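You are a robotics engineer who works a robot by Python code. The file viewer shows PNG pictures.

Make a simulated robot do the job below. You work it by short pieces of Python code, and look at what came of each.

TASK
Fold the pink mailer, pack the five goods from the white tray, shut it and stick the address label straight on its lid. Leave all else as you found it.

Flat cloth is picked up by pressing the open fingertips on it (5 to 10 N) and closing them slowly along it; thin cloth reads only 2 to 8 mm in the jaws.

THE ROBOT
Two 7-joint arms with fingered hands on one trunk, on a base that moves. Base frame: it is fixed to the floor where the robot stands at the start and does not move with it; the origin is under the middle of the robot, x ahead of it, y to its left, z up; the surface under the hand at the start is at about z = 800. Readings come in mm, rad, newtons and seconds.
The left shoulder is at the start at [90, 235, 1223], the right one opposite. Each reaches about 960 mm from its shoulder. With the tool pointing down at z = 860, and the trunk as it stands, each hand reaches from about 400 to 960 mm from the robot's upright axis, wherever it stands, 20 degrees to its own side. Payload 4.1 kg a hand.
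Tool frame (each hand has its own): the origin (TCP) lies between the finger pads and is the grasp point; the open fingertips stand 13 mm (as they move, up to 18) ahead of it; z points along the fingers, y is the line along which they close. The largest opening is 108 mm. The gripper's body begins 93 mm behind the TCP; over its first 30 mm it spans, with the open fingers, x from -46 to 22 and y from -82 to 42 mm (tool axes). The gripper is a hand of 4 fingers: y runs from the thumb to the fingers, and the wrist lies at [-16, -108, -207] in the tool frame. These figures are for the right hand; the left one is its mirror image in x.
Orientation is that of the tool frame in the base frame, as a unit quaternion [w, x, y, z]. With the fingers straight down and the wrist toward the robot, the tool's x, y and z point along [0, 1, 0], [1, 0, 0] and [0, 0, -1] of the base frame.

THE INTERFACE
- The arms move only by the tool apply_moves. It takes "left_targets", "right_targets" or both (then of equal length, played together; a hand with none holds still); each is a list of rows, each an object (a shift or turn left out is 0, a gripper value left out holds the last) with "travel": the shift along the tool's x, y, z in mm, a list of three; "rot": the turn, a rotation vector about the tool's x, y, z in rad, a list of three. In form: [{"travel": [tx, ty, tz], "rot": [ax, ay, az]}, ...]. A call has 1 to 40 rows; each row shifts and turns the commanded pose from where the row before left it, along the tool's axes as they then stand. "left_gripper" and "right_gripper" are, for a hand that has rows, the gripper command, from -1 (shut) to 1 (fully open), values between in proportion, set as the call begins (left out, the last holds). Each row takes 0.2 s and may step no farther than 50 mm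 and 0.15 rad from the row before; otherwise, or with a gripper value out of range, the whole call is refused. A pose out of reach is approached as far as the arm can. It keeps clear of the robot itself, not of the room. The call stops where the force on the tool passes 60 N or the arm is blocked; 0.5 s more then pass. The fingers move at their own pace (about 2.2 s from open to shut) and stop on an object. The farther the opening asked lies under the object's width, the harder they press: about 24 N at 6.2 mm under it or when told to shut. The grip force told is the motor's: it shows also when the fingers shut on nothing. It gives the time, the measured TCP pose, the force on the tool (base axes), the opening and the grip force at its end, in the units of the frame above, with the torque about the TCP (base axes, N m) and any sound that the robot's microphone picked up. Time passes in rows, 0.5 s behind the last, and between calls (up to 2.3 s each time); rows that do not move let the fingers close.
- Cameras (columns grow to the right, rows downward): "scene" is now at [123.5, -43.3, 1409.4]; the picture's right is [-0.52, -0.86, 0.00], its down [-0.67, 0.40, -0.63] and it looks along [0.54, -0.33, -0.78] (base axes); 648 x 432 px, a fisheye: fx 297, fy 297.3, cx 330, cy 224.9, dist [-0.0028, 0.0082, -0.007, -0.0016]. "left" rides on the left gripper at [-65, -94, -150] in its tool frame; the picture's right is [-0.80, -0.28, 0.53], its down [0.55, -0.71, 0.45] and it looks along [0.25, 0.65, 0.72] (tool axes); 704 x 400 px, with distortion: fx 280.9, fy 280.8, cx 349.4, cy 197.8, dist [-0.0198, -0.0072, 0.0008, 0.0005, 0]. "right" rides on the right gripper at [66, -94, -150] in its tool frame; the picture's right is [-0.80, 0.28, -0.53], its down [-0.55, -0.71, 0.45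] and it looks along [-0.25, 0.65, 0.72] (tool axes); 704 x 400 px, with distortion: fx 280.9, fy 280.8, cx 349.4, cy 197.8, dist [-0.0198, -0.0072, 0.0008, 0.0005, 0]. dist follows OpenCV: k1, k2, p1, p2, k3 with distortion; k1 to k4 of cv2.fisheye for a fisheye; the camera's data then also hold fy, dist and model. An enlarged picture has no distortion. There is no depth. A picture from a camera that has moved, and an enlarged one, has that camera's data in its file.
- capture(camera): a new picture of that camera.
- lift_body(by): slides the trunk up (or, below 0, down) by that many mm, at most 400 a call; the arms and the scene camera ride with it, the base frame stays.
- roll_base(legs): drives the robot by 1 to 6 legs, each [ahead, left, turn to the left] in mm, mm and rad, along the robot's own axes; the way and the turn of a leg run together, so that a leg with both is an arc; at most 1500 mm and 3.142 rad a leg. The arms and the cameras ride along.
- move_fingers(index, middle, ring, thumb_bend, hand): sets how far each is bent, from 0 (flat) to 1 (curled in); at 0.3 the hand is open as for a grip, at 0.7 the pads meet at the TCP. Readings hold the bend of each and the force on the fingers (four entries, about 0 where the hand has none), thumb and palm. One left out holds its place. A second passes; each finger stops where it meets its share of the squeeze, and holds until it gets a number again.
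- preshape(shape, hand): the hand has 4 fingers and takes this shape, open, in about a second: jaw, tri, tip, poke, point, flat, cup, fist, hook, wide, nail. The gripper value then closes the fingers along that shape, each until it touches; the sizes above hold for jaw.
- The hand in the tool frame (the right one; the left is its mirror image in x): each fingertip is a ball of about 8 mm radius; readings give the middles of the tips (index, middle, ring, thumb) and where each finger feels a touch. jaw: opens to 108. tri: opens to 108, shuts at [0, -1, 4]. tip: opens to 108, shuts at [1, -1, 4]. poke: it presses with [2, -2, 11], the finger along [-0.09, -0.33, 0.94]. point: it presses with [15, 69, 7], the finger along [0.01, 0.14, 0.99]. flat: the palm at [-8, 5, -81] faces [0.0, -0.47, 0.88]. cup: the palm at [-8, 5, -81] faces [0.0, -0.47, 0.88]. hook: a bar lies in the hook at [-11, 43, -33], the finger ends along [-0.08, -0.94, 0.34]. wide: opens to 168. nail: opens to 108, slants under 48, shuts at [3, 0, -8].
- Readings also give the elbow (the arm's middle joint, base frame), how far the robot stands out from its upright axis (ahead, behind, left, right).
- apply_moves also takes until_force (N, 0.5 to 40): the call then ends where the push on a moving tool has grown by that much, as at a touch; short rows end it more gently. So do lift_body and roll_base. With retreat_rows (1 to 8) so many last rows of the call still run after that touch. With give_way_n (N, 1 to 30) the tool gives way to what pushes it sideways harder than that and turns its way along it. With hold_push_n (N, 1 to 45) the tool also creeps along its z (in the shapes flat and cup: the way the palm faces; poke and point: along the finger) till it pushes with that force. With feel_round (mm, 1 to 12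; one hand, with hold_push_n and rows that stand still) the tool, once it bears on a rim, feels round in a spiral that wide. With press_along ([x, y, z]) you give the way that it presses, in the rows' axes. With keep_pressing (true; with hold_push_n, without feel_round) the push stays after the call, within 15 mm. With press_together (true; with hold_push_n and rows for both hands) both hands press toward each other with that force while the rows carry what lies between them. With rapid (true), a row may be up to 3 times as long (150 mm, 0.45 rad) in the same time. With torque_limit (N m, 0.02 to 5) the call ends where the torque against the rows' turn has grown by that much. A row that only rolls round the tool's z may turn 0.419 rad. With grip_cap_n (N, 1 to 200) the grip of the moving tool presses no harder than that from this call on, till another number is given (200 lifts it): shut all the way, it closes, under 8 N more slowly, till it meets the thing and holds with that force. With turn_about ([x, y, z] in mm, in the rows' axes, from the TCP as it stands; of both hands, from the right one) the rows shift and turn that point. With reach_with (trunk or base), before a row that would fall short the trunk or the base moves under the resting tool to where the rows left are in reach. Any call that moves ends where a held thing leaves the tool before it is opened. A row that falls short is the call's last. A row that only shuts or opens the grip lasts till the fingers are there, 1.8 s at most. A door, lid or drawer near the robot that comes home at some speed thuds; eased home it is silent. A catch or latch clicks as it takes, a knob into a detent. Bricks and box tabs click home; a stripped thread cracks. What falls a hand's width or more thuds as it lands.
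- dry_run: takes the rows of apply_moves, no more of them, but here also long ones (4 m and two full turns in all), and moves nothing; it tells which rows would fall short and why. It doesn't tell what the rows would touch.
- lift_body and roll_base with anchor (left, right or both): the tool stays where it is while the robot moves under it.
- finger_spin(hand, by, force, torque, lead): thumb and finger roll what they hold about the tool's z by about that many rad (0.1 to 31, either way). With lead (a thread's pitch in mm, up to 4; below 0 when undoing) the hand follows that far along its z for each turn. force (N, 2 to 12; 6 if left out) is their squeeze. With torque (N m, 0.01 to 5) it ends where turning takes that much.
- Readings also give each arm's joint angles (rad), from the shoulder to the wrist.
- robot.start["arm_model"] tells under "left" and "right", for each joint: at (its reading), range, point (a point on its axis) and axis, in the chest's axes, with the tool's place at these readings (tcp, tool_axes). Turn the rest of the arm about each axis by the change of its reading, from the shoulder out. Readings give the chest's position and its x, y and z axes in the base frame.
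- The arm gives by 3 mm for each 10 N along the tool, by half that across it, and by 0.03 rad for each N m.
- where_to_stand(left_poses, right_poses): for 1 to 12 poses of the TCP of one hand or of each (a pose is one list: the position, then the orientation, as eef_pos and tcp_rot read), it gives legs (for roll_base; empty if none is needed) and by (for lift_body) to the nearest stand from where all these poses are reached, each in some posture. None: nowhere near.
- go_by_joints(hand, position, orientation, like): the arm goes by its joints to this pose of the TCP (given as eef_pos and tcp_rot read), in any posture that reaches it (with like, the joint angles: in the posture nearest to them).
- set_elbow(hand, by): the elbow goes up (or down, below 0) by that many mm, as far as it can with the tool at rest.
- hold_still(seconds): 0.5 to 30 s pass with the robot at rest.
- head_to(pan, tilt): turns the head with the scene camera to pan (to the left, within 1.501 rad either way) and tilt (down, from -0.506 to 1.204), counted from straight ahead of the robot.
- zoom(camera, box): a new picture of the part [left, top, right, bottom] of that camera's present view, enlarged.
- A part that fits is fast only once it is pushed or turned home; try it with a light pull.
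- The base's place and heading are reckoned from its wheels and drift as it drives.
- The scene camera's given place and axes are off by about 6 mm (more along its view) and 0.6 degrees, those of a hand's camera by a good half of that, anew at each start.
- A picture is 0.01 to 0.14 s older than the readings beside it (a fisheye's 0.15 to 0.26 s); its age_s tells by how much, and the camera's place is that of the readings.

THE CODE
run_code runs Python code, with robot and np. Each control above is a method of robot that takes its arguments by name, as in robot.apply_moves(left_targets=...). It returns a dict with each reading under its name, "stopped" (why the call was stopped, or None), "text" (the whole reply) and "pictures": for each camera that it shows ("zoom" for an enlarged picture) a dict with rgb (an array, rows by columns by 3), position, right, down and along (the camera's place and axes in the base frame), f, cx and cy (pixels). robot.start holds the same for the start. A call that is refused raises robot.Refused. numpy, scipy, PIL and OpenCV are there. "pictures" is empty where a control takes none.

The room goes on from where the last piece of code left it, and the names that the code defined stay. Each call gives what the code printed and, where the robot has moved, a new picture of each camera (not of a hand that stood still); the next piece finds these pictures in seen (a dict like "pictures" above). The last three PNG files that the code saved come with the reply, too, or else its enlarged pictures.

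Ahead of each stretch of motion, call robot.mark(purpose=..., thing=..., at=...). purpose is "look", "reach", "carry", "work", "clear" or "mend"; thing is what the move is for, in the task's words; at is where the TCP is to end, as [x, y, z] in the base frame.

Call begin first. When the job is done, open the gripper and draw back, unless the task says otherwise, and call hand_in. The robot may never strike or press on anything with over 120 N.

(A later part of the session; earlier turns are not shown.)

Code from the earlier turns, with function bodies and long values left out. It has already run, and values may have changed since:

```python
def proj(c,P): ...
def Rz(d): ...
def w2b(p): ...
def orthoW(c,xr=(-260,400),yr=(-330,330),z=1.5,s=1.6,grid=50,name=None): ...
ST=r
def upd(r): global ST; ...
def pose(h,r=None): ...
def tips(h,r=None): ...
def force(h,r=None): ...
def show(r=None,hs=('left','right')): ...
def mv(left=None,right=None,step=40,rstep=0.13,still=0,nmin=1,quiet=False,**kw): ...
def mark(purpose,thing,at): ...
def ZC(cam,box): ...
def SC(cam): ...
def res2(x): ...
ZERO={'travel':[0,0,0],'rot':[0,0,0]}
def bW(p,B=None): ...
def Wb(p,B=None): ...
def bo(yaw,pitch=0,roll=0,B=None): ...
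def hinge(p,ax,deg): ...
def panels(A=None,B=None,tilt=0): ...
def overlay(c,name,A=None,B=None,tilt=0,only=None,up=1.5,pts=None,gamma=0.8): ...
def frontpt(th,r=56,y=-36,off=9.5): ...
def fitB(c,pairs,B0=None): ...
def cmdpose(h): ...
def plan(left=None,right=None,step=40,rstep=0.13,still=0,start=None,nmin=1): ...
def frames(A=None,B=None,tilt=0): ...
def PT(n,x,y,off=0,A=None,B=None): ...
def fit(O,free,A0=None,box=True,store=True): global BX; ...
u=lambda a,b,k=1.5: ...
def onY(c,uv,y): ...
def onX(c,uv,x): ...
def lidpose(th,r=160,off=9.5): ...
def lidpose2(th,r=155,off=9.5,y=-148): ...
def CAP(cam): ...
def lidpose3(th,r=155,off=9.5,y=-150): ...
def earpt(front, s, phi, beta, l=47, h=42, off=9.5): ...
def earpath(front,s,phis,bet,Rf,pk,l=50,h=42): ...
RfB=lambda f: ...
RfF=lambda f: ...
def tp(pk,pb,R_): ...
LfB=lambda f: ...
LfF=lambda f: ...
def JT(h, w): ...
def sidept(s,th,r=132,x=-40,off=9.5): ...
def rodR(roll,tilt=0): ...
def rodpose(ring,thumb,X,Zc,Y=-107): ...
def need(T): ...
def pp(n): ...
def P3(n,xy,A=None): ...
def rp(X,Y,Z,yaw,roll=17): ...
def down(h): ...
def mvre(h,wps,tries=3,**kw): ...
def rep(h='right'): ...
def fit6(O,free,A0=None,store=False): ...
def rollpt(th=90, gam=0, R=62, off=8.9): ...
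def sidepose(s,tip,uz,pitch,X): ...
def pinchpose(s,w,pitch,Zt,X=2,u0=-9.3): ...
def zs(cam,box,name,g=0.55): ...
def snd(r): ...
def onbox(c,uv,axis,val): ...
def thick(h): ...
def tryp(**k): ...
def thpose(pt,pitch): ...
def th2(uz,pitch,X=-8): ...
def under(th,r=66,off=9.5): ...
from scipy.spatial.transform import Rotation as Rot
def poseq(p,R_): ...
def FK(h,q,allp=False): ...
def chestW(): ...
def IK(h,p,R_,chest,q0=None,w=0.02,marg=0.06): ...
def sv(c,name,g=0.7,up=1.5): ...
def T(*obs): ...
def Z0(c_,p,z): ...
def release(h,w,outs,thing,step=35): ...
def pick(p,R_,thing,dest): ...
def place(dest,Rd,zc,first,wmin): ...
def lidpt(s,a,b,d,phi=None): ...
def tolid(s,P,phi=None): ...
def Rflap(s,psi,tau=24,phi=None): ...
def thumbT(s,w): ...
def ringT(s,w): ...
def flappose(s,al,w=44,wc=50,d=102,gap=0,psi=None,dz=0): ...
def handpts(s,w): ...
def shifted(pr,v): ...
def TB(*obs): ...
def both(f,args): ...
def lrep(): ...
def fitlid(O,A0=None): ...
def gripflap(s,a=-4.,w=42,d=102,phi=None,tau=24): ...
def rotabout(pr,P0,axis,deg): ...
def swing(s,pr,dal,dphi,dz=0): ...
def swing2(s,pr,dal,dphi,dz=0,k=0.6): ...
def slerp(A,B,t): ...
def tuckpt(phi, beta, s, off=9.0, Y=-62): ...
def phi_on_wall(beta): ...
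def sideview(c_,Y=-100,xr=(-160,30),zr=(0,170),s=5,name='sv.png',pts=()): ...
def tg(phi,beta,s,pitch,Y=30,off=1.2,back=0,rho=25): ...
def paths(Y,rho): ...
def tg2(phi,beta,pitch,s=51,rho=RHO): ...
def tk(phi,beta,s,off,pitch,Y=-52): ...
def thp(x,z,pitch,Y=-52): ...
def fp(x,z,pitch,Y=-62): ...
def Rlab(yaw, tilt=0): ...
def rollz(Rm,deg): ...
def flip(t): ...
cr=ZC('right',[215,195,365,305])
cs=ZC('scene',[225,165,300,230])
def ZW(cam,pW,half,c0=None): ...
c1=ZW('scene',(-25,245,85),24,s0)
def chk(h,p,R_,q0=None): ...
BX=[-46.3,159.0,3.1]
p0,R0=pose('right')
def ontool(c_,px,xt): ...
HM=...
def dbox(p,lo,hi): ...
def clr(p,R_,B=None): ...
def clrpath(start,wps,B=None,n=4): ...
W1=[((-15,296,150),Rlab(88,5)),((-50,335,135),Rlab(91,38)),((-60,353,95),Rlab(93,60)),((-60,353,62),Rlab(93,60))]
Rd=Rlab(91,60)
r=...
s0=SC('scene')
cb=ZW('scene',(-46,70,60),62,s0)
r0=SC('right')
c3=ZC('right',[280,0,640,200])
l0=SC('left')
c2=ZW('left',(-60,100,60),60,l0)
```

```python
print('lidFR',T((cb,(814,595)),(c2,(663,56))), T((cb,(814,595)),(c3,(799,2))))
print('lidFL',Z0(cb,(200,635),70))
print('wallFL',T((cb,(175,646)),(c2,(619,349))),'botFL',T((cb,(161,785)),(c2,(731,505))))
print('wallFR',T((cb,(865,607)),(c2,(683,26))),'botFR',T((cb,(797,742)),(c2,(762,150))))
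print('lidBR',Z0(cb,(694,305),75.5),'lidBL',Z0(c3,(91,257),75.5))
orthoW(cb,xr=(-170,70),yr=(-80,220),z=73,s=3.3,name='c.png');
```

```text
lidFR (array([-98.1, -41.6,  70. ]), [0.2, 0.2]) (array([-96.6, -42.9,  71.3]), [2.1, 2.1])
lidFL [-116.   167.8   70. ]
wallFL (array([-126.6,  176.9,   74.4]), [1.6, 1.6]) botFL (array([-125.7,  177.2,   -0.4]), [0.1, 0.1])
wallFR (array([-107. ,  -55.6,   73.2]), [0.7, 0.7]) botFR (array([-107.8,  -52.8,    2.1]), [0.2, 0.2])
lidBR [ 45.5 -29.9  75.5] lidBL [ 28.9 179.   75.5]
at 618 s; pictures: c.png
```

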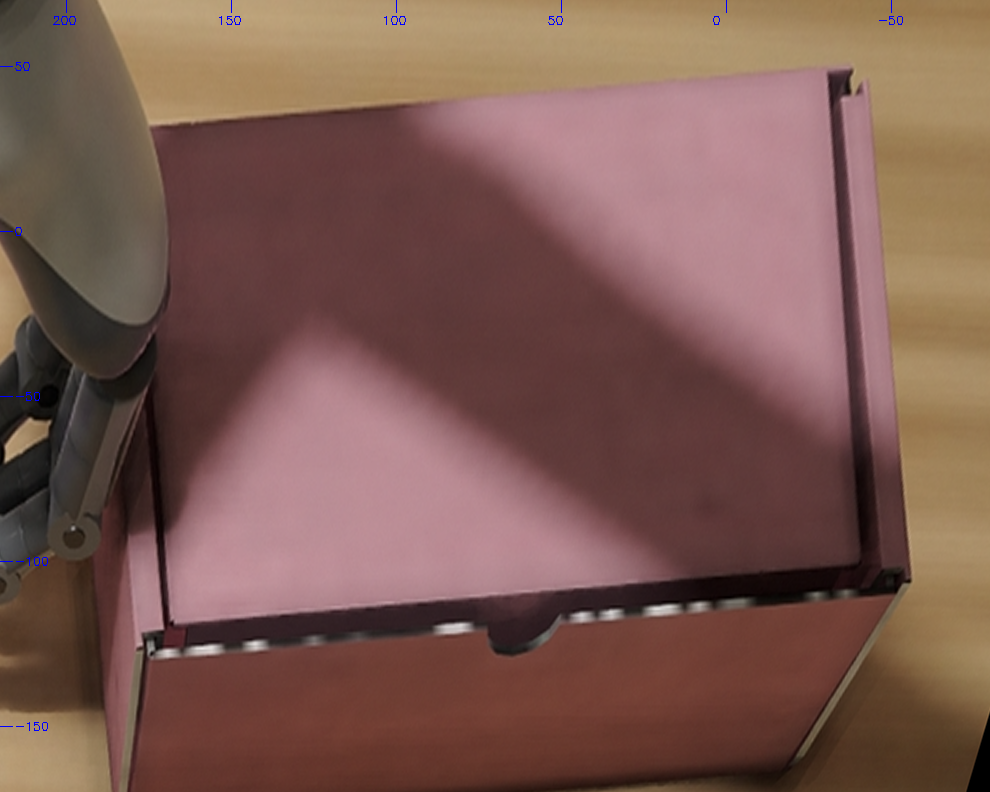

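```python
BX=[-36.0,68.8,4.8]
Rpk=Rlab(88)
W2=[((-46,285,70),Rlab(90,48)),((-22,332,84),Rlab(89,20)),((-4,362,80),Rpk)]
clrpath(pose('right'),W2,n=3)
mark('reach','address label',(-3.6,388,79))
r=mv(right=W2,step=30); rep('right')
r0=SC('right'); cr=ZW('right',(-4,385,79),75,r0); sv(cr,'a.png')
s0=SC('scene'); cs=ZW('scene',(-4,380,79),22,s0); sv(cs,'b.png')
```

```text
[-52. 266.  66.] {'box': 10.4, 'label': 87.4, 'disp': 110.8, 'tray': 40.7}
[-49. 276.  68.] {'box': 14.4, 'label': 78.5, 'disp': 102.2, 'tray': 35.6}
[-46. 285.  70.] {'box': 20.3, 'label': 69.8, 'disp': 93.7, 'tray': 32.6}
[-38. 301.  75.] {'box': 26.1, 'label': 56.9, 'disp': 80.8, 'tray': 31.6}
[-30. 316.  79.] {'box': 30.6, 'label': 45.8, 'disp': 69.1, 'tray': 28.6}
[-22. 332.  84.] {'box': 38.8, 'label': 36.9, 'disp': 58.8, 'tray': 25.1}
[-16. 342.  83.] {'box': 37.5, 'label': 30.3, 'disp': 51.4, 'tray': 18.3}
[-10. 352.  81.] {'box': 35.2, 'label': 22.8, 'disp': 43.3, 'tray': 12.1}
[ -4. 362.  80.] {'box': 26.1, 'label': 14.4, 'disp': 31.9, 'tray': 6.5}
t 620.7 stopped: None
  right p [ -2.94 361.81  77.6 ] z [ 0.03  1.   -0.  ] y [ 0. -0. -1.] F [-0.84  1.11 -0.1 ] w 23.9 gf 0.2 ff [0.0, 0.0, 0.0, 0.1, 0.1, 0.0]
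     tips [[5.1, 366.7, 57.5], [-13.1, 365.9, 56.1], [-30.3, 362.2, 56.1], [-3.8, 365.4, 98.7]] q [0.935, 0.262, -0.775, 0.822, -1.422, 1.023, -1.306] elb [-304.  -35.  205.]
  * right joints allow a turn about the tool's z of [0.524, -1.047]
  * stops so far 1
620.7 None F [-0.84  1.11 -0.1 ] ff [0.0, 0.0, 0.0, 0.1, 0.1, 0.0] w 23.9 gf 0.2 sound None
  box tips [[65.9, 293.4, 57.5], [47.7, 294.1, 56.1], [30.2, 291.9, 56.1], [56.9, 292.9, 98.7]] 
  tool [[7.9, 20.1, 5.2], [-10.3, 21.5, 3.8], [-27.4, 21.5, -0.4], [-1.0, -21.1, 3.5]] None
Traceback (most recent call last):
  File "code254", line 7, in <module>
    r0=SC('right'); cr=ZW('right',(-4,385,79),75,r0); sv(cr,'a.png')
                       ~~^^^^^^^^^^^^^^^^^^^^^^^^^^^
  File "code246", line 4, in ZW
    return ZC(cam,[int(uv[0]-half),int(uv[1]-half),int(uv[0]+half),int(uv[1]+half)])
  File "code20", line 2, in ZC
    def ZC(cam,box): return corr(Z(cam,box),cam)
                                 ~^^^^^^^^^
  File "code4", line 53, in Z
    return robot.zoom(camera=cam,box=list(box))['pictures']['zoom']
           ~~~~~~~~~~^^^^^^^^^^^^^^^^^^^^^^^^^^
Refused: 512 is not a number from 0 to 400
at 621 s; pictures: scene, right
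```

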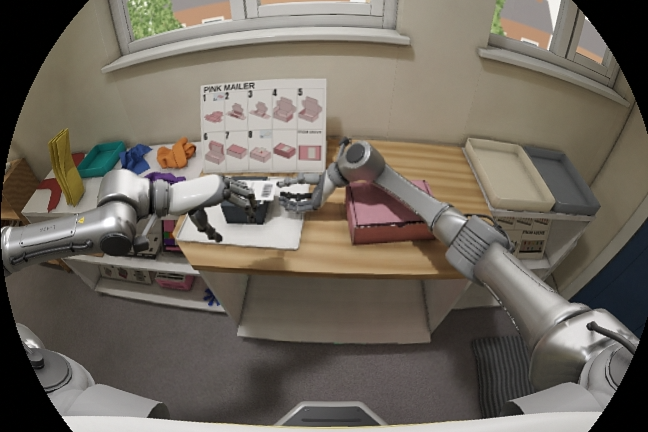

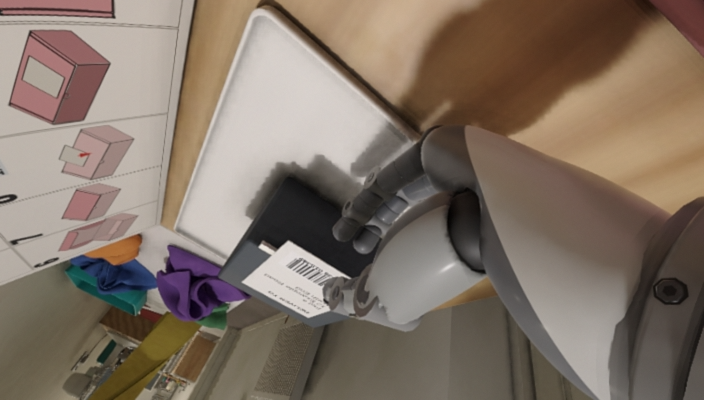

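```python
cr=ZC('right',[220,190,400,330]); sv(cr,'a.png')
s0=SC('scene'); cs=ZW('scene',(-4,380,79),24,s0); sv(cs,'b.png')
def pp(c_,P): return ((proj(c_,w2b(np.array(P,float)))+0.5)*1.5-0.5).round()
print(pp(cr,[(-42.4,382.2,79),(34.3,379.5,79),(38.9,497.9,79)]),pp(cr,tips('right')))
print(pp(cs,[(-42.4,382.2,79),(34.3,379.5,79)]),pp(cs,tips('right')))
```

```text
[[808. 433.]
 [437. 209.]
 [238. 383.]] [[666. 166.]
 [757. 212.]
 [848. 254.]
 [638. 412.]]
[[465. 622.]
 [522. 378.]] [[578. 540.]
 [573. 603.]
 [581. 659.]
 [555. 426.]]
at 621 s; pictures: a.png, b.png
```

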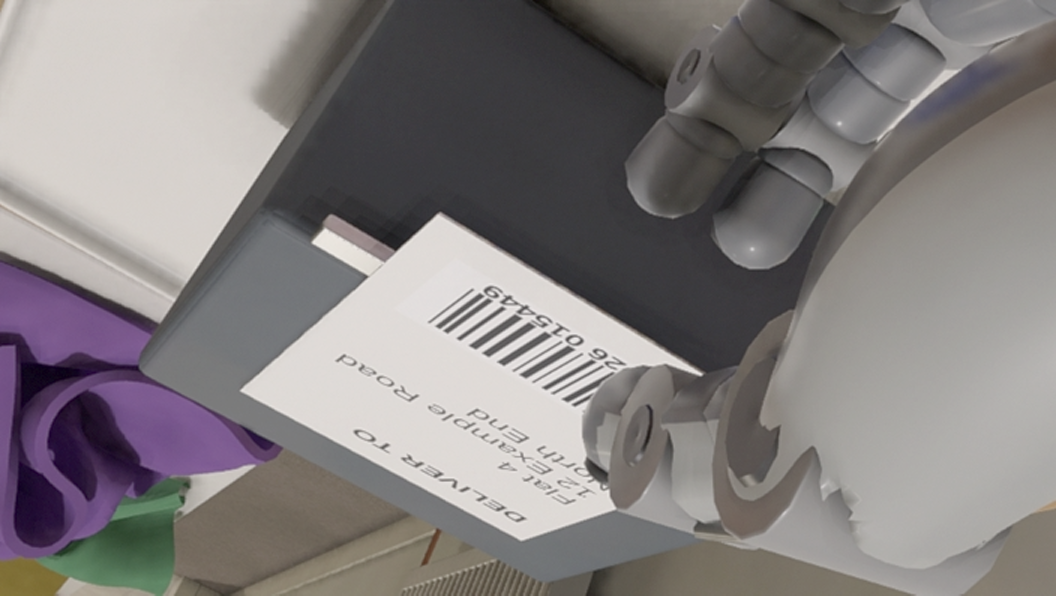

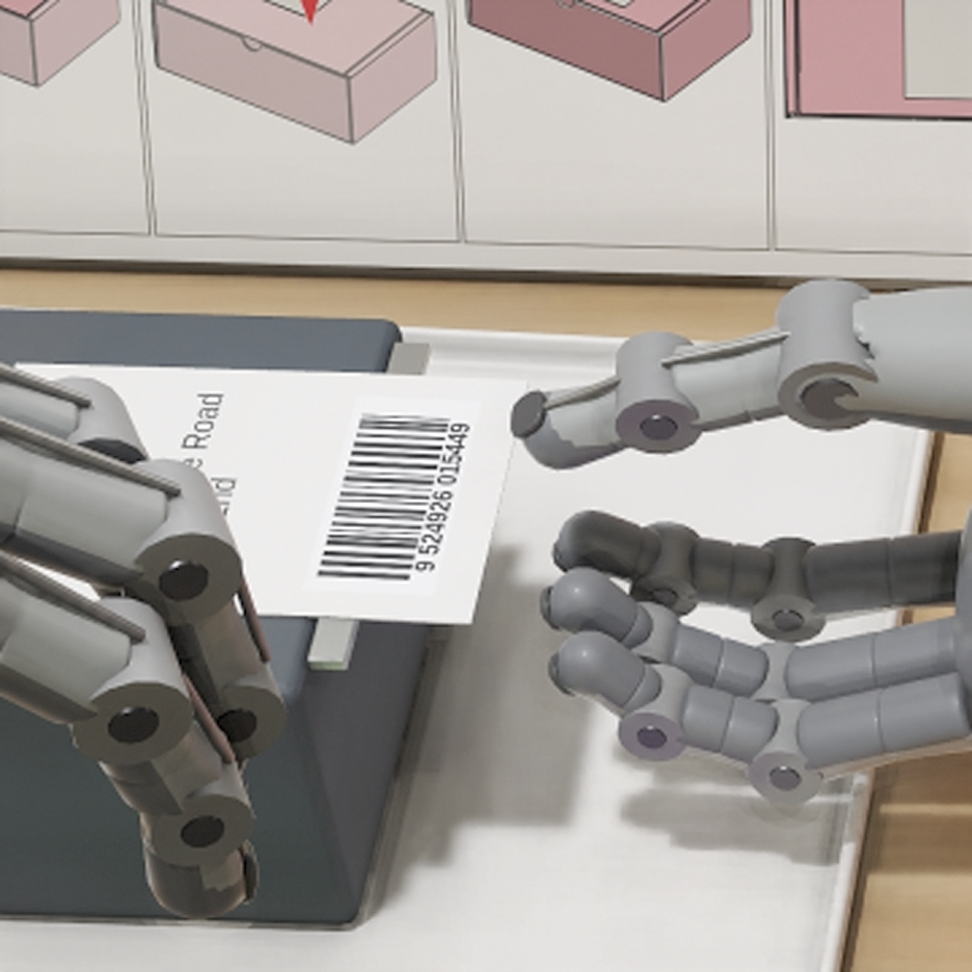

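```python
r=mv(right=[((-3.6,387.5,79),Rpk)],step=10,still=1)
if np.linalg.norm(force('right'))<4:
    r=upd(robot.apply_moves(right_targets=[ZERO]*5,right_gripper=-1)); show(r,['right']); rep('right')
cr=ZC('right',[220,170,400,330]); sv(cr,'a.png')
cs=ZW('scene',(-4,400,79),26,s0); sv(cs,'b.png')
```

```text
t 621.8 stopped: None
  right p [ -4.3 389.4  80.1] z [ 0.04  1.   -0.  ] y [ 0. -0. -1.] F [ 0.47 -0.18  0.4 ] w 23.9 gf 0.0 ff [0.1, 0.0, 0.0, 0.1, 0.0, 0.1]
     tips [[3.8, 394.2, 60.0], [-14.4, 393.5, 58.6], [-31.7, 389.9, 58.5], [-5.2, 393.0, 101.2]] q [0.962, 0.215, -0.787, 0.784, -1.429, 0.998, -1.293] elb [-300.  -15.  206.]
  * right joints allow a turn about the tool's z of [0.524, -1.047]
  * stops so far 1
t 623.9 stopped: None
  right p [ -6.07 389.41  79.6 ] z [ 0.03  1.   -0.  ] y [ 0. -0. -1.] F [-0.54  0.78  0.1 ] w 0.0 gf 23.7 ff [12.9, 6.9, 0.0, 0.0, 19.9, 0.1]
     tips [[3.3, 393.4, 75.4], [-13.6, 392.6, 72.4], [-34.3, 391.4, 78.7], [-3.4, 392.7, 84.9]] q [0.96, 0.216, -0.789, 0.787, -1.431, 0.997, -1.292] elb [-300.  -15.  206.]
  * left_mean force [-0.13, 0.19, -0.21]
  * right_mean force [-0.23, 0.03, 0.09]
  * right_touch [[8.4, -0.1, 4.1], [-9.5, 2.3, 3.5], None, [2.0, -0.5, 3.3]]
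  * right joints allow a turn about the tool's z of [0.524, -1.047]
  * stops so far 1
623.9 None F [-0.54  0.78  0.1 ] ff [12.9, 6.9, 0.0, 0.0, 19.9, 0.1] w 0.0 gf 23.7 sound None
  box tips [[66.3, 320.1, 75.4], [49.4, 320.8, 72.4], [28.7, 321.3, 78.7], [59.6, 320.1, 84.9]] 
  tool [[9.2, 4.2, 4.3], [-7.7, 7.2, 3.0], [-28.3, 0.8, 1.0], [2.6, -5.3, 3.4]] [[8.4, -0.1, 4.1], [-9.5, 2.3, 3.5], None, [2.0, -0.5, 3.3]]
at 624 s; pictures: scene, right, a.png, b.png
```

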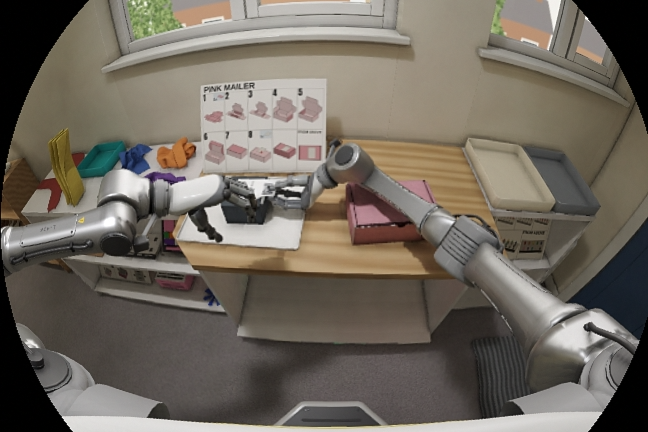

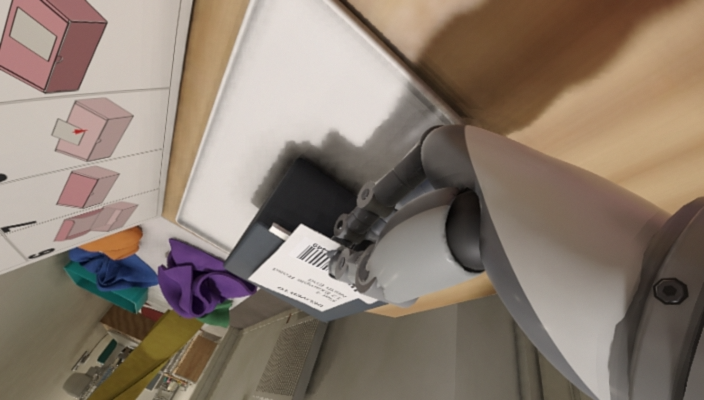

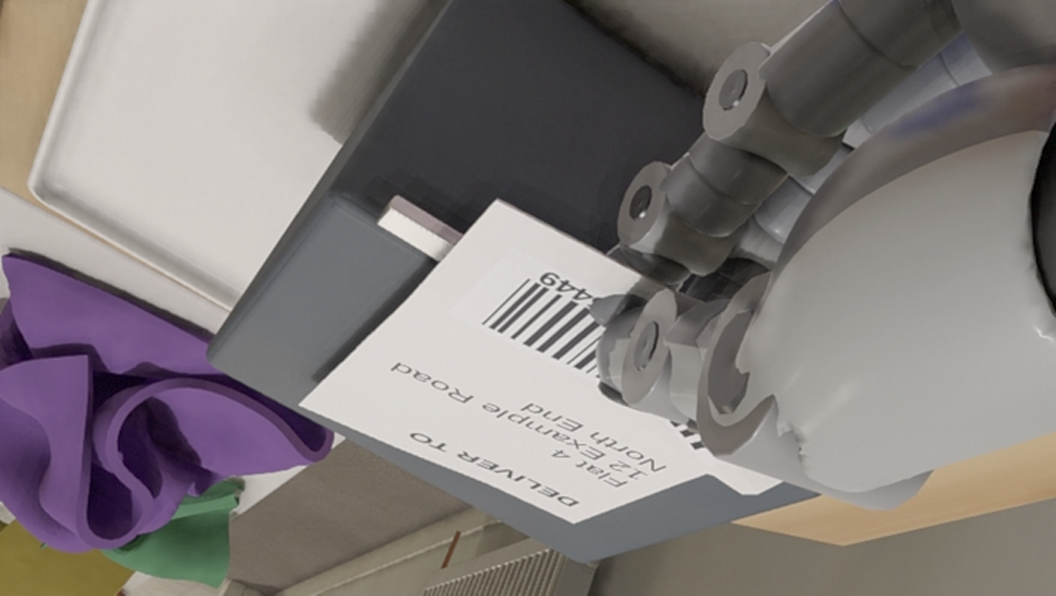

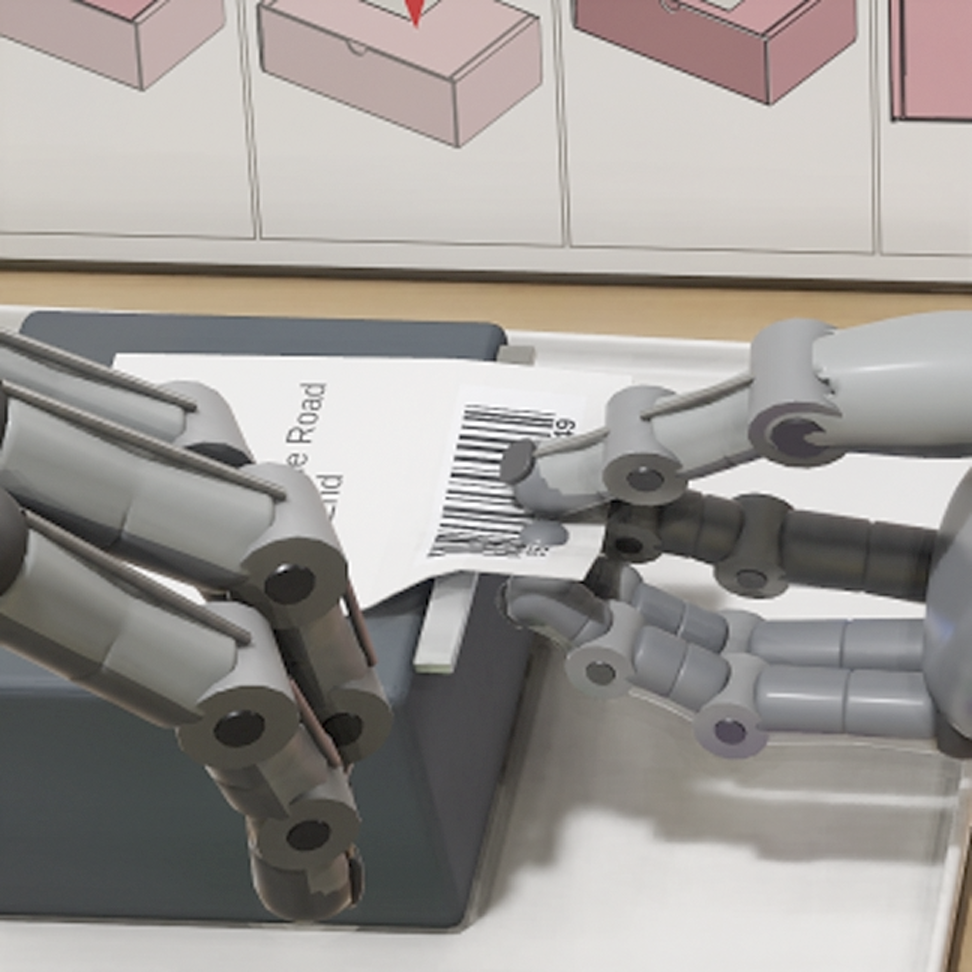

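```python
print('BL',T((cs,(117,353)),(cr,(301,405))),'BR',T((cs,(630,375)),(cr,(498,199))),'FL',Z0(cr,(575,522),82))
l0=SC('left'); print(proj(l0,w2b(np.array([(-38,500,82),(39,498,82),(-42,382,90)],float))))
c2=ZC('left',[200,280,400,400]); sv(c2,'c.png')
ch=chestW()[0]
Rput=Rlab(BX[2],15)
W3=[((-8,335,108),Rlab(88,0)),((-25,255,165),Rlab(72,5)),((-70,140,175),Rlab(38,12)),(bW((-46,-19,150)),Rput),(bW((-46,-19,104)),Rput)]
tryp(right=W3)
q=None
for p_,R_ in W3: q=chk('right',p_,R_,q)
```

```text
BL (array([ 36.4, 491. ,  85.8]), [0.4, 0.4]) BR (array([ 35.2, 378.5,  80.3]), [0.1, 0.1]) FL [-37.  486.1  82. ]
[[251.18 432.3 ]
 [217.9  415.3 ]
 [300.25 315.64]]
every row is in reach
[ -8 335 108] [ 0.92  0.34 -0.77  0.93 -1.41  1.06 -1.24] 0.0 0.0 elb [-302.  -63.  211.] wr [-31. 129. 216.]
[-25 255 165] [ 0.87  0.62 -0.74  1.41 -1.65  1.   -0.65] 0.0 0.0 elb [-325. -166.  233.] wr [-101.   73.  291.]
[-70 140 175] [ 0.7   0.77 -0.55  1.93 -2.21  1.27  0.26] 0.0 0.0 elb [-381. -232.  222.] wr [-222.   42.  324.]
[-80.  46. 150.] [ 0.62  0.75 -0.49  2.07 -2.55  1.6   0.78] 0.0 0.0 elb [-400. -232.  198.] wr [-253.   48.  308.]
[-80.  46. 104.] [ 0.55  0.73 -0.53  2.03 -2.62  1.5   0.77] 0.0 0.0 elb [-419. -231.  179.] wr [-253.   48.  262.]
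at 624 s; pictures: scene, c.png
```

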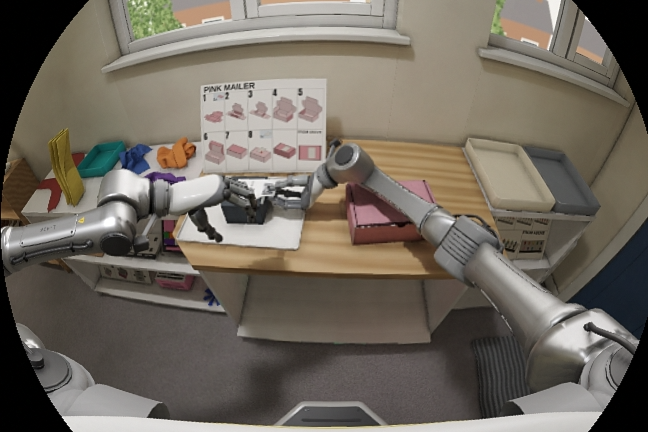

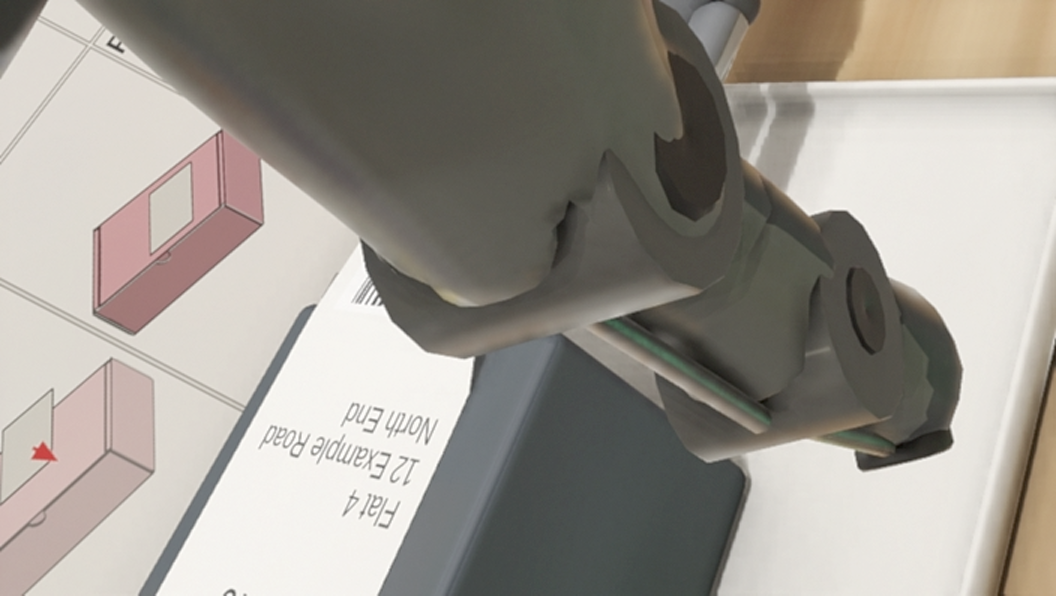

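```python
pl,Rl=pose('left'); RL=bo(-70,30)
W3=[((-8,340,112),Rlab(88,0)),((-25,262,168),Rlab(72,5)),((-70,140,178),Rlab(38,11)),(bW((-48,-19,148)),Rput)]
L3=[(pl,Rl),(pl,Rl),((-150,350,185),slerp(Rl,RL,0.5)),(bW((15,160,155)),RL)]
clrpath(pose('right'),W3,n=2)
if tryp(left=L3,right=W3):
    mark('carry','address label',bW((-46,-19,104)))
    r=mv(left=L3,right=W3,step=30,rstep=0.11,still=1); rep('right')
```

```text
[ -7. 365.  96.] {'box': 41.8, 'label': 2.9, 'disp': 26.7, 'tray': 22.4}
[ -8. 340. 112.] {'box': 36.8, 'label': 29.5, 'disp': 52.7, 'tray': 38.5}
[-16. 301. 140.] {'box': 33.3, 'label': 76.0, 'disp': 98.0, 'tray': 70.0}
[-25. 262. 168.] {'box': 48.3, 'label': 122.4, 'disp': 143.3, 'tray': 111.4}
[-48. 201. 173.] {'box': 43.2, 'label': 175.1, 'disp': 196.0, 'tray': 140.0}
[-70. 140. 178.] {'box': 50.3, 'label': 230.6, 'disp': 251.5, 'tray': 178.5}
[-76.  93. 163.] {'box': 37.3, 'label': 266.4, 'disp': 288.2, 'tray': 199.7}
[-82.  46. 148.] {'box': 27.4, 'label': 306.1, 'disp': 328.4, 'tray': 227.0}
every row is in reach
t 628.8 stopped: None
  left p [-35.68 228.93 154.  ] z [ 0.21 -0.45 -0.87] y [ 0.37 -0.79  0.49] F [ 0.15 -0.89  0.1 ] w 66.2 gf 0.1 ff [0.0, 0.0, 0.1, 0.0, 0.1, 0.0]
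     tips [[-32.4, 205.1, 161.1], [-15.2, 210.0, 163.0], [-1.3, 218.3, 167.8], [-49.9, 276.1, 123.5]] q [0.977, 0.822, -1.082, 1.854, 1.19, -0.408, 0.047] elb [-326.  676.  290.]
  right p [-81.41  44.48 146.4 ] z [ 0.96  0.08 -0.26] y [-0.26 -0.01 -0.97] F [ 0.19  0.06 -1.  ] w 0.0 gf 24.3 ff [12.4, 6.3, 0.0, 0.0, 19.5, 0.0]
     tips [[-78.7, 37.6, 140.7], [-80.4, 53.9, 140.4], [-83.0, 72.8, 145.6], [-76.6, 42.2, 150.6]] q [0.761, 0.881, -0.695, 2.075, -2.463, 1.494, 0.974] elb [-380. -260.  254.]
  * right_touch [[6.9, 0.4, 4.2], [-9.3, 1.8, 3.1], None, [0.8, -0.2, 2.9]]
  * left joints allow a turn about the tool's z of [0.0, -2.269]
  * right joints allow a turn about the tool's z of [2.793, -2.269]
  * stops so far 1
628.8 None F [ 0.19  0.06 -1.  ] ff [12.4, 6.3, 0.0, 0.0, 19.5, 0.0] w 0.0 gf 24.3 sound None
  box tips [[-45.2, -27.5, 140.7], [-45.5, -11.1, 140.4], [-46.5, 7.9, 145.6], [-42.6, -23.1, 150.6]] 
  tool [[7.1, 4.9, 3.5], [-9.3, 5.4, 3.3], [-28.3, 0.8, 1.0], [2.6, -5.3, 3.4]] [[6.9, 0.4, 4.2], [-9.3, 1.8, 3.1], None, [0.8, -0.2, 2.9]]
at 629 s; pictures: scene, right, left
```

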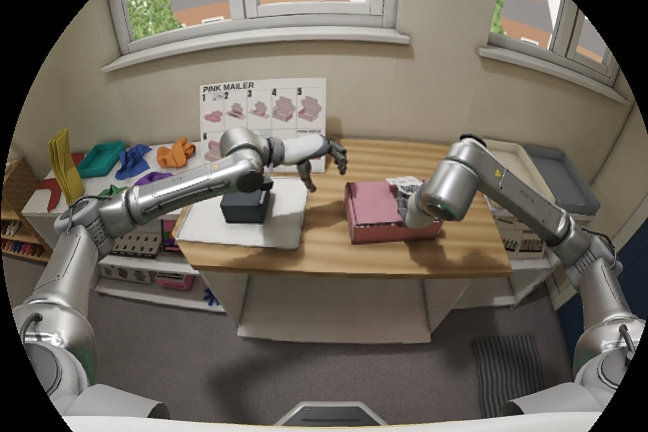

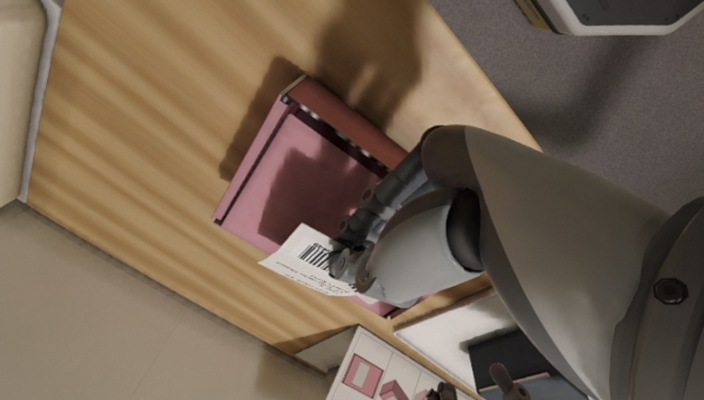

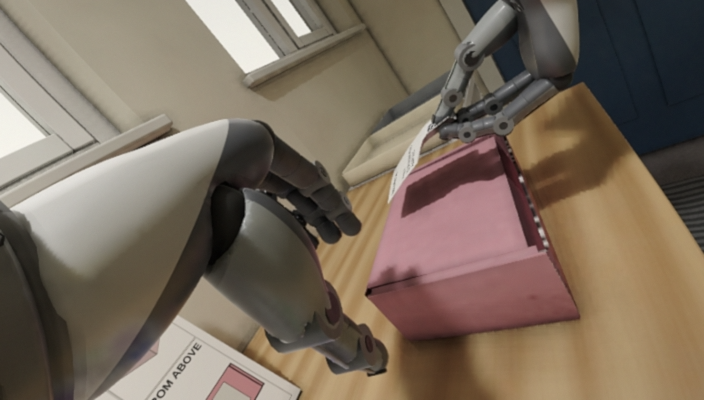

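```python
cs=ZC('scene',[335,160,450,250]); sv(cs,'a.png')
cr=ZC('right',[190,170,410,330]); sv(cr,'b.png')
cl=ZC('left',[350,80,570,290]); sv(cl,'c.png')
```

```text
at 629 s; pictures: a.png, b.png, c.png
```

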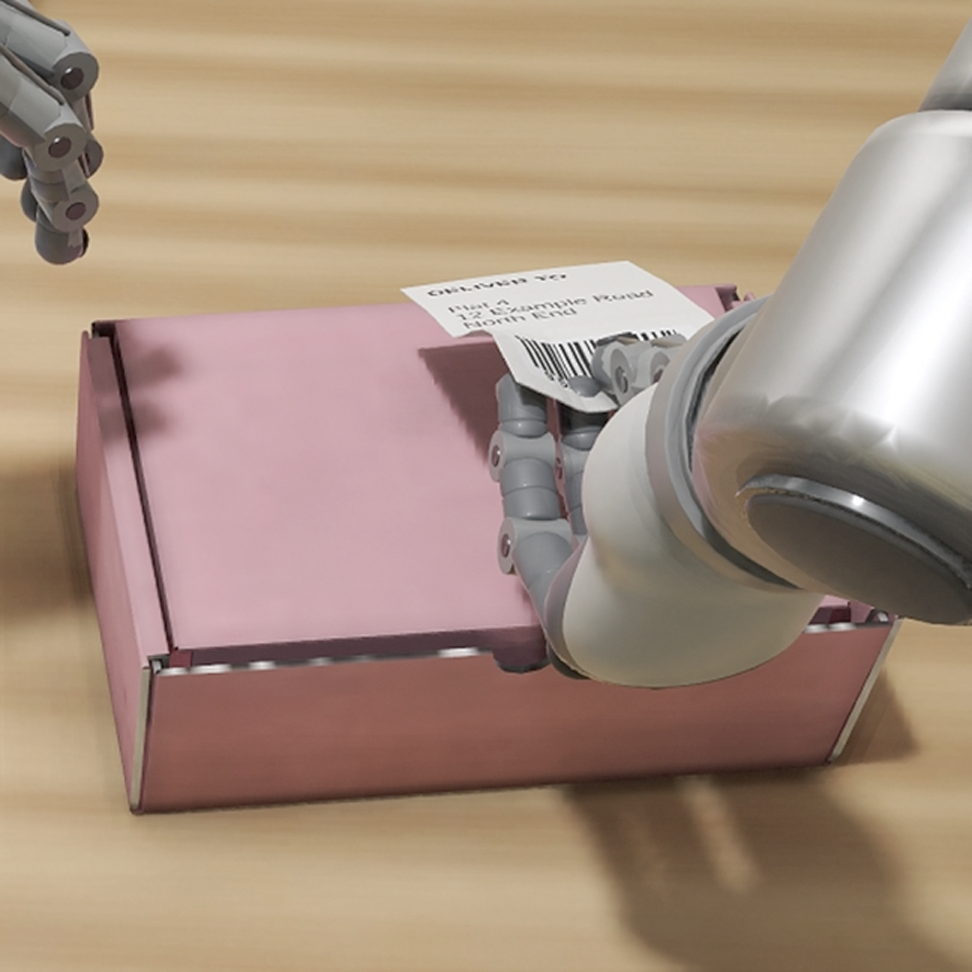

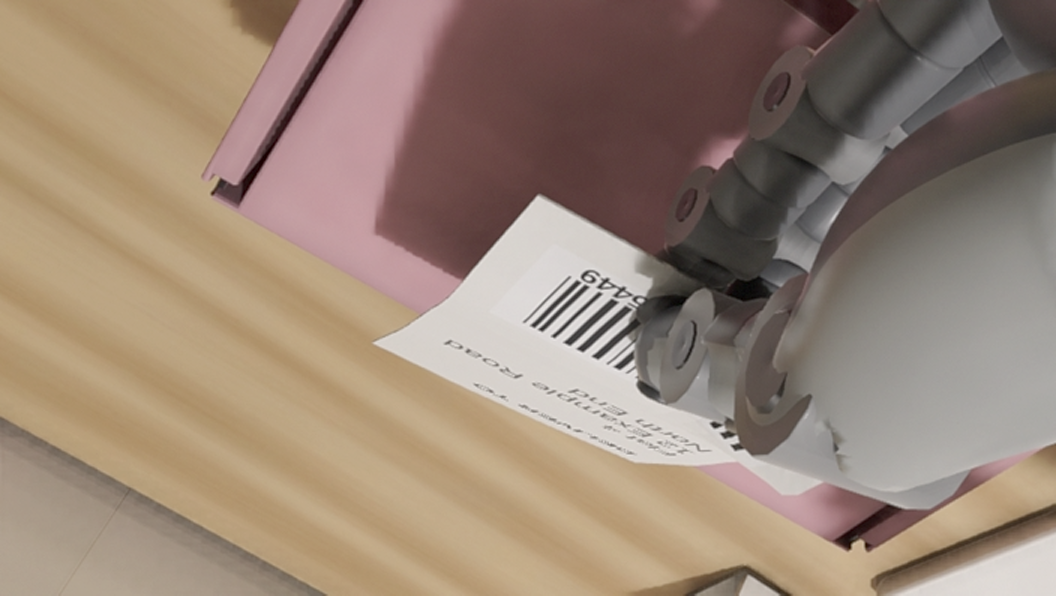

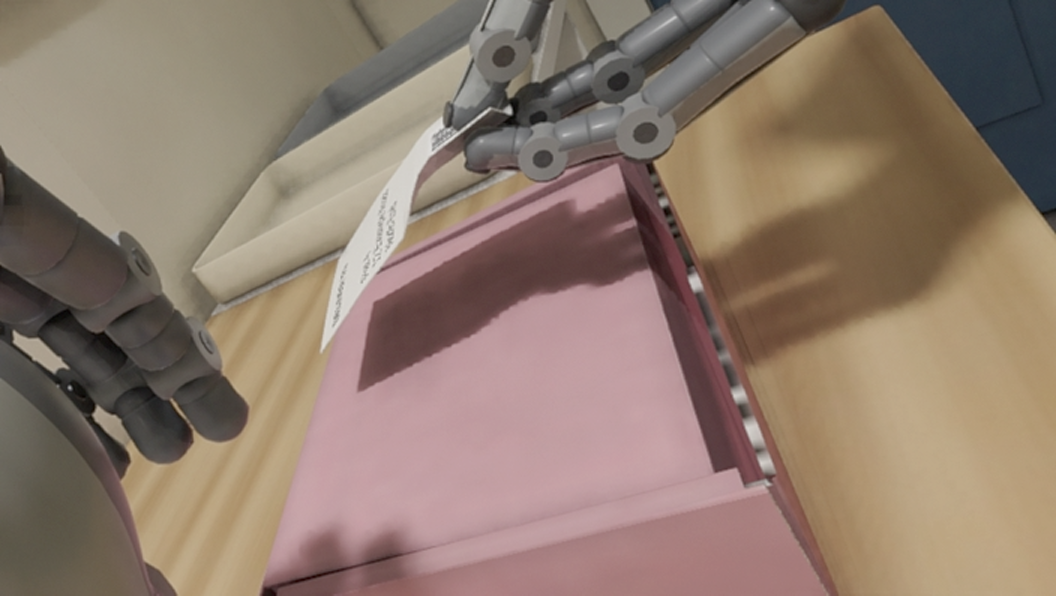

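```python
print('farL',TB((cs,(401,289)),(cr,(637,463)),(cl,(321,352))), TB((cs,(401,289)),(cl,(321,352))))
print('farR',TB((cs,(628,261)),(cr,(374,343))))
print('nearL',TB((cs,(575,412)),(cl,(514,115))),TB((cs,(598,412)),(cl,(514,115))))
print('nearR',onbox(cr,u(538,194),2,149),onbox(cr,u(538,194),2,146))
print('lidBR',TB((cs,(716,286)),(cr,(239,206))),'lidBL',TB((cs,(114,322)),(cr,(838,546))))
print('lidFL',onbox(cs,u(175,649),2,70.5),'lidFR',onbox(cl,u(618,165),2,70.5))
print('wallFL',TB((cs,(148,660)),(cl,(767,484))))
print(Wb(pose('right')[0]))
```

```text
farL (array([ 46.5,  16.8, 106.9]), [1.4, 1.6, 0.9]) (array([ 47.5,  15.3, 105. ]), [0.2, 0.2])
farR (array([ 46.7, -58.9, 113.5]), [1.1, 1.1])
nearL (array([-58.3,  -7. , 146.9]), [0.3, 0.3]) (array([-57. , -14.5, 144.7]), [0.6, 0.6])
nearR [-53.53 -60.46 149.  ] [-50.78 -59.78 146.  ]
lidBR (array([  72.3, -105.1,   77.2]), [0.5, 0.5]) lidBL (array([ 69.9, 106.2,  79.5]), [1.4, 1.4])
lidFL [-72.25 105.12  70.5 ] lidFR [ -71.06 -102.53   70.5 ]
wallFL (array([-82.3, 115.8,  76.4]), [1.3, 1.3])
[-47.29 -20.43 146.4 ]
at 629 s; pictures: none, as the robot has not moved
```

```python
p0,R0=pose('right')
def tl(b): return (R0.T@(bW(b)-p0)).round(1)
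d=TB((cs,(496,456)),(cl,(543,159))); pi=TB((cs,(505,545)),(cl,(645,132))); print(d,tl(d[0]),pi,tl(pi[0]))
for px in [(687,203),(777,91)]: print('index',ontool(cr,px,16))
print('mid PIP',ontool(cl,(618,79),-17),'far',tl((47,16,106)),tl((46.7,-58.9,113.5)))
HS=[((7,5,3.5),8),((-9,5.4,3.3),8),((-28,1,1),8),((9,24,-7),8.7),((-10,26,-8),8.7),((-28,21,-8),8.7),((9,40,-28),8.7),((-10,43,-29),8.7),((-28,39,-31),8.7),((-10,34,-18),8),((-10,39,-55),9),((-10,33,-84),11)]
def clrS(pb,tilt):
    R_=Rlab(0,tilt); o=[1e3,1e3]
    for c_,r_ in HS:
        b=np.array(pb,float)+R_@np.array(c_,float)
        o[0]=min(o[0],dbox(b,(-82,-118,0),(-78,118,76))-r_)
        if b[0]>-72: o[1]=min(o[1],b[2]-(71+(b[0]+72)/144*5.5)-r_)
    return np.round(o,1)
for pb,t in [((-31,-19,123),22),((-38,-19,113),30),((-43,-19,106),35),((-43,-19,103),38),((-44,-19,100),42)]:
    R_=Rlab(0,t); print(pb,t,clrS(pb,t),'free far end',(np.array(pb)+R_@tl((47,16,106))).round(),(np.array(pb)+R_@tl((46.7,-58.9,113.5))).round())
```

```text
(array([-62.4,  14.9, 135.5]), [0.1, 0.1]) [-35.2  14.7 -11.8] (array([-91.3,  18. , 129. ]), [0.0, 0.0]) [-38.2  28.5 -38. ]
index [16.  11.9 -9.1]
index [ 16.   25.9 -30.9]
mid PIP [-17.   16.6 -40.7] far [-36.4  14.9 101.5] [38.5  7.2 99.3]
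(-31, -19, 123) 22 [ 9.7 16.7] free far end [58. 17. 71.] [ 58. -58.  79.]
(-38, -19, 113) 30 [ 5.8 13.5] free far end [42. 17. 49.] [ 44. -58.  57.]
(-43, -19, 106) 35 [4.5 9.3] free far end [32. 17. 36.] [ 34. -57.  43.]
(-43, -19, 103) 38 [3.3 7.5] free far end [28. 17. 29.] [ 31. -58.  36.]
(-44, -19, 100) 42 [2.8 6.2] free far end [21. 17. 21.] [ 25. -58.  28.]
at 629 s; pictures: none, as the robot has not moved
```

```python
mark('reach','address label',bW((42,-19,90)))
r=upd(robot.preshape(shape='poke',hand='left')); rep('left')
RL=bo(-72,25); PK=np.array([-2,-2,11.])
print([(RL@(np.array(t)-PK)).round(1).tolist() for t in ST['left_fingertips']])
W4=[(bW((-31.5,-18,130)),Rlab(BX[2],22)),(bW((-34,-18,120)),Rlab(BX[2],24)),(bW((-41,-18,104)),Rlab(BX[2],30))]
L4=[tp(PK,(35,85,135),RL),tp(PK,(42,30,120),RL),tp(PK,(42,-19,100),RL)]
tryp(left=L4,right=W4)
chk('left',*L4[-1]); chk('right',*W4[-1])
```

```text
630.4 None F [-0.11  0.38  0.1 ] ff [0.0, 0.1, 0.1, 0.1, 0.1, 0.0] w 0.2 gf 0.0 sound None
  box tips [[12.2, 155.3, 151.2], [13.8, 189.1, 194.7], [27.3, 201.3, 200.1], [-0.1, 179.5, 190.2]] 
  tool [[-2.8, 1.7, 4.4], [10.2, -3.9, -48.8], [27.1, -7.2, -56.9], [-6.1, -2.4, -42.8]] None
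[[-0.5, -0.8, 7.5], [0.8, 29.6, 53.4], [13.9, 42.1, 59.3], [-12.7, 19.7, 48.6]]
every row is in reach
[  8.  57. 111.] [ 1.16  0.35 -1.19  1.35  1.2  -0.44 -0.  ] 0.0 0.0 elb [-264.  501.  279.] wr [-49. 234. 253.]
[-75.  47. 104.] [ 0.8   0.82 -0.72  1.85 -2.28  1.55  0.84] 0.0 0.0 elb [-362. -235.  251.] wr [-201.   53.  301.]
at 630 s; pictures: scene, left
```

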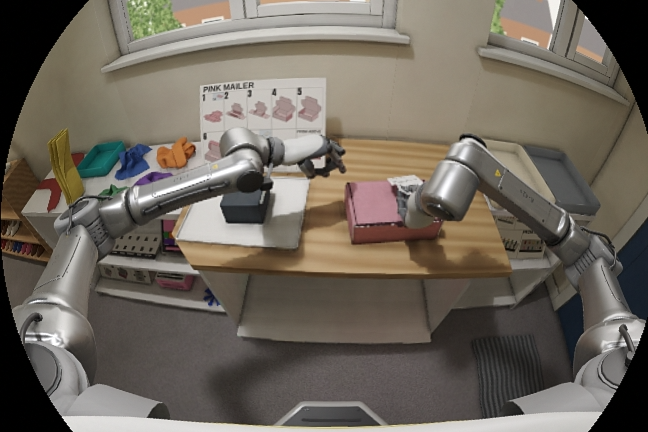

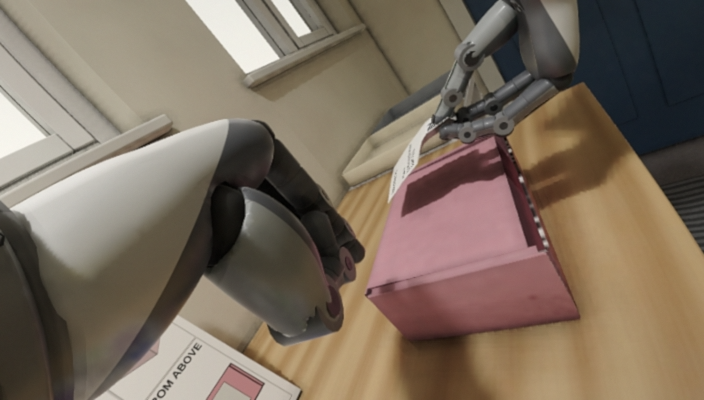

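```python
mark('carry','address label',W4[-1][0])
r=mv(left=L4,right=W4,step=14,rstep=0.05,still=1); rep('right'); rep('left')
cs=ZC('scene',[335,160,450,250]); sv(cs,'a.png')
cr=ZC('right',[150,130,410,330]); sv(cr,'b.png')
cl=ZC('left',[300,40,620,340]); sv(cl,'c.png')
```

```text
t 634.6 stopped: None
  left p [  8.3  54.5 111.1] z [ 0.16 -0.4  -0.9 ] y [ 0.35 -0.83  0.43] F [-0.54  0.05  0.3 ] w 0.2 gf 0.1 ff [0.1, 0.1, 0.0, 0.0, 0.0, 0.0]
     tips [[6.9, 50.3, 107.1], [7.7, 81.6, 156.0], [21.0, 94.1, 161.6], [-6.0, 72.5, 149.7]] q [1.154, 0.368, -1.189, 1.386, 1.161, -0.44, 0.037] elb [-266.  504.  277.]
  right p [-75.83  47.12 104.  ] z [ 0.86  0.07 -0.5 ] y [-0.5  -0.04 -0.86] F [0.62 0.39 0.4 ] w 0.0 gf 23.7 ff [13.7, 5.7, 0.1, 0.0, 19.0, 0.1]
     tips [[-72.8, 39.2, 98.5], [-76.3, 56.9, 96.6], [-77.8, 75.4, 102.8], [-70.3, 45.5, 107.8]] q [0.812, 0.819, -0.726, 1.871, -2.272, 1.567, 0.859] elb [-362. -238.  253.]
  * right_touch [[7.7, -0.3, 3.7], [-10.9, -0.3, 2.7], None, [2.4, 0.0, 3.1]]
  * left joints allow a turn about the tool's z of [0.0, -1.047]
  * right joints allow a turn about the tool's z of [3.142, -2.618]
  * stops so far 1
634.6 None F [0.62 0.39 0.4 ] ff [13.7, 5.7, 0.1, 0.0, 19.0, 0.1] w 0.0 gf 23.7 sound None
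  box tips [[-39.2, -26.4, 98.5], [-41.2, -8.5, 96.6], [-41.1, 10.0, 102.8], [-36.1, -20.4, 107.8]] 
  tool [[8.1, 3.6, 4.8], [-9.8, 6.2, 4.0], [-28.3, 0.8, 1.0], [2.1, -6.0, 2.7]] [[7.7, -0.3, 3.7], [-10.9, -0.3, 2.7], None, [2.4, 0.0, 3.1]]
634.6 None F [-0.54  0.05  0.3 ] ff [0.1, 0.1, 0.0, 0.0, 0.0, 0.0] w 0.2 gf 0.1 sound None
  box tips [[41.2, -22.0, 107.1], [44.7, 9.1, 156.0], [58.9, 20.4, 161.6], [30.2, 1.2, 149.7]] 
  tool [[-2.9, 1.3, 5.0], [9.9, -3.6, -51.4], [26.9, -6.9, -59.2], [-6.3, -3.5, -44.4]] None
at 635 s; pictures: scene, right, left, a.png, b.png, c.png
```

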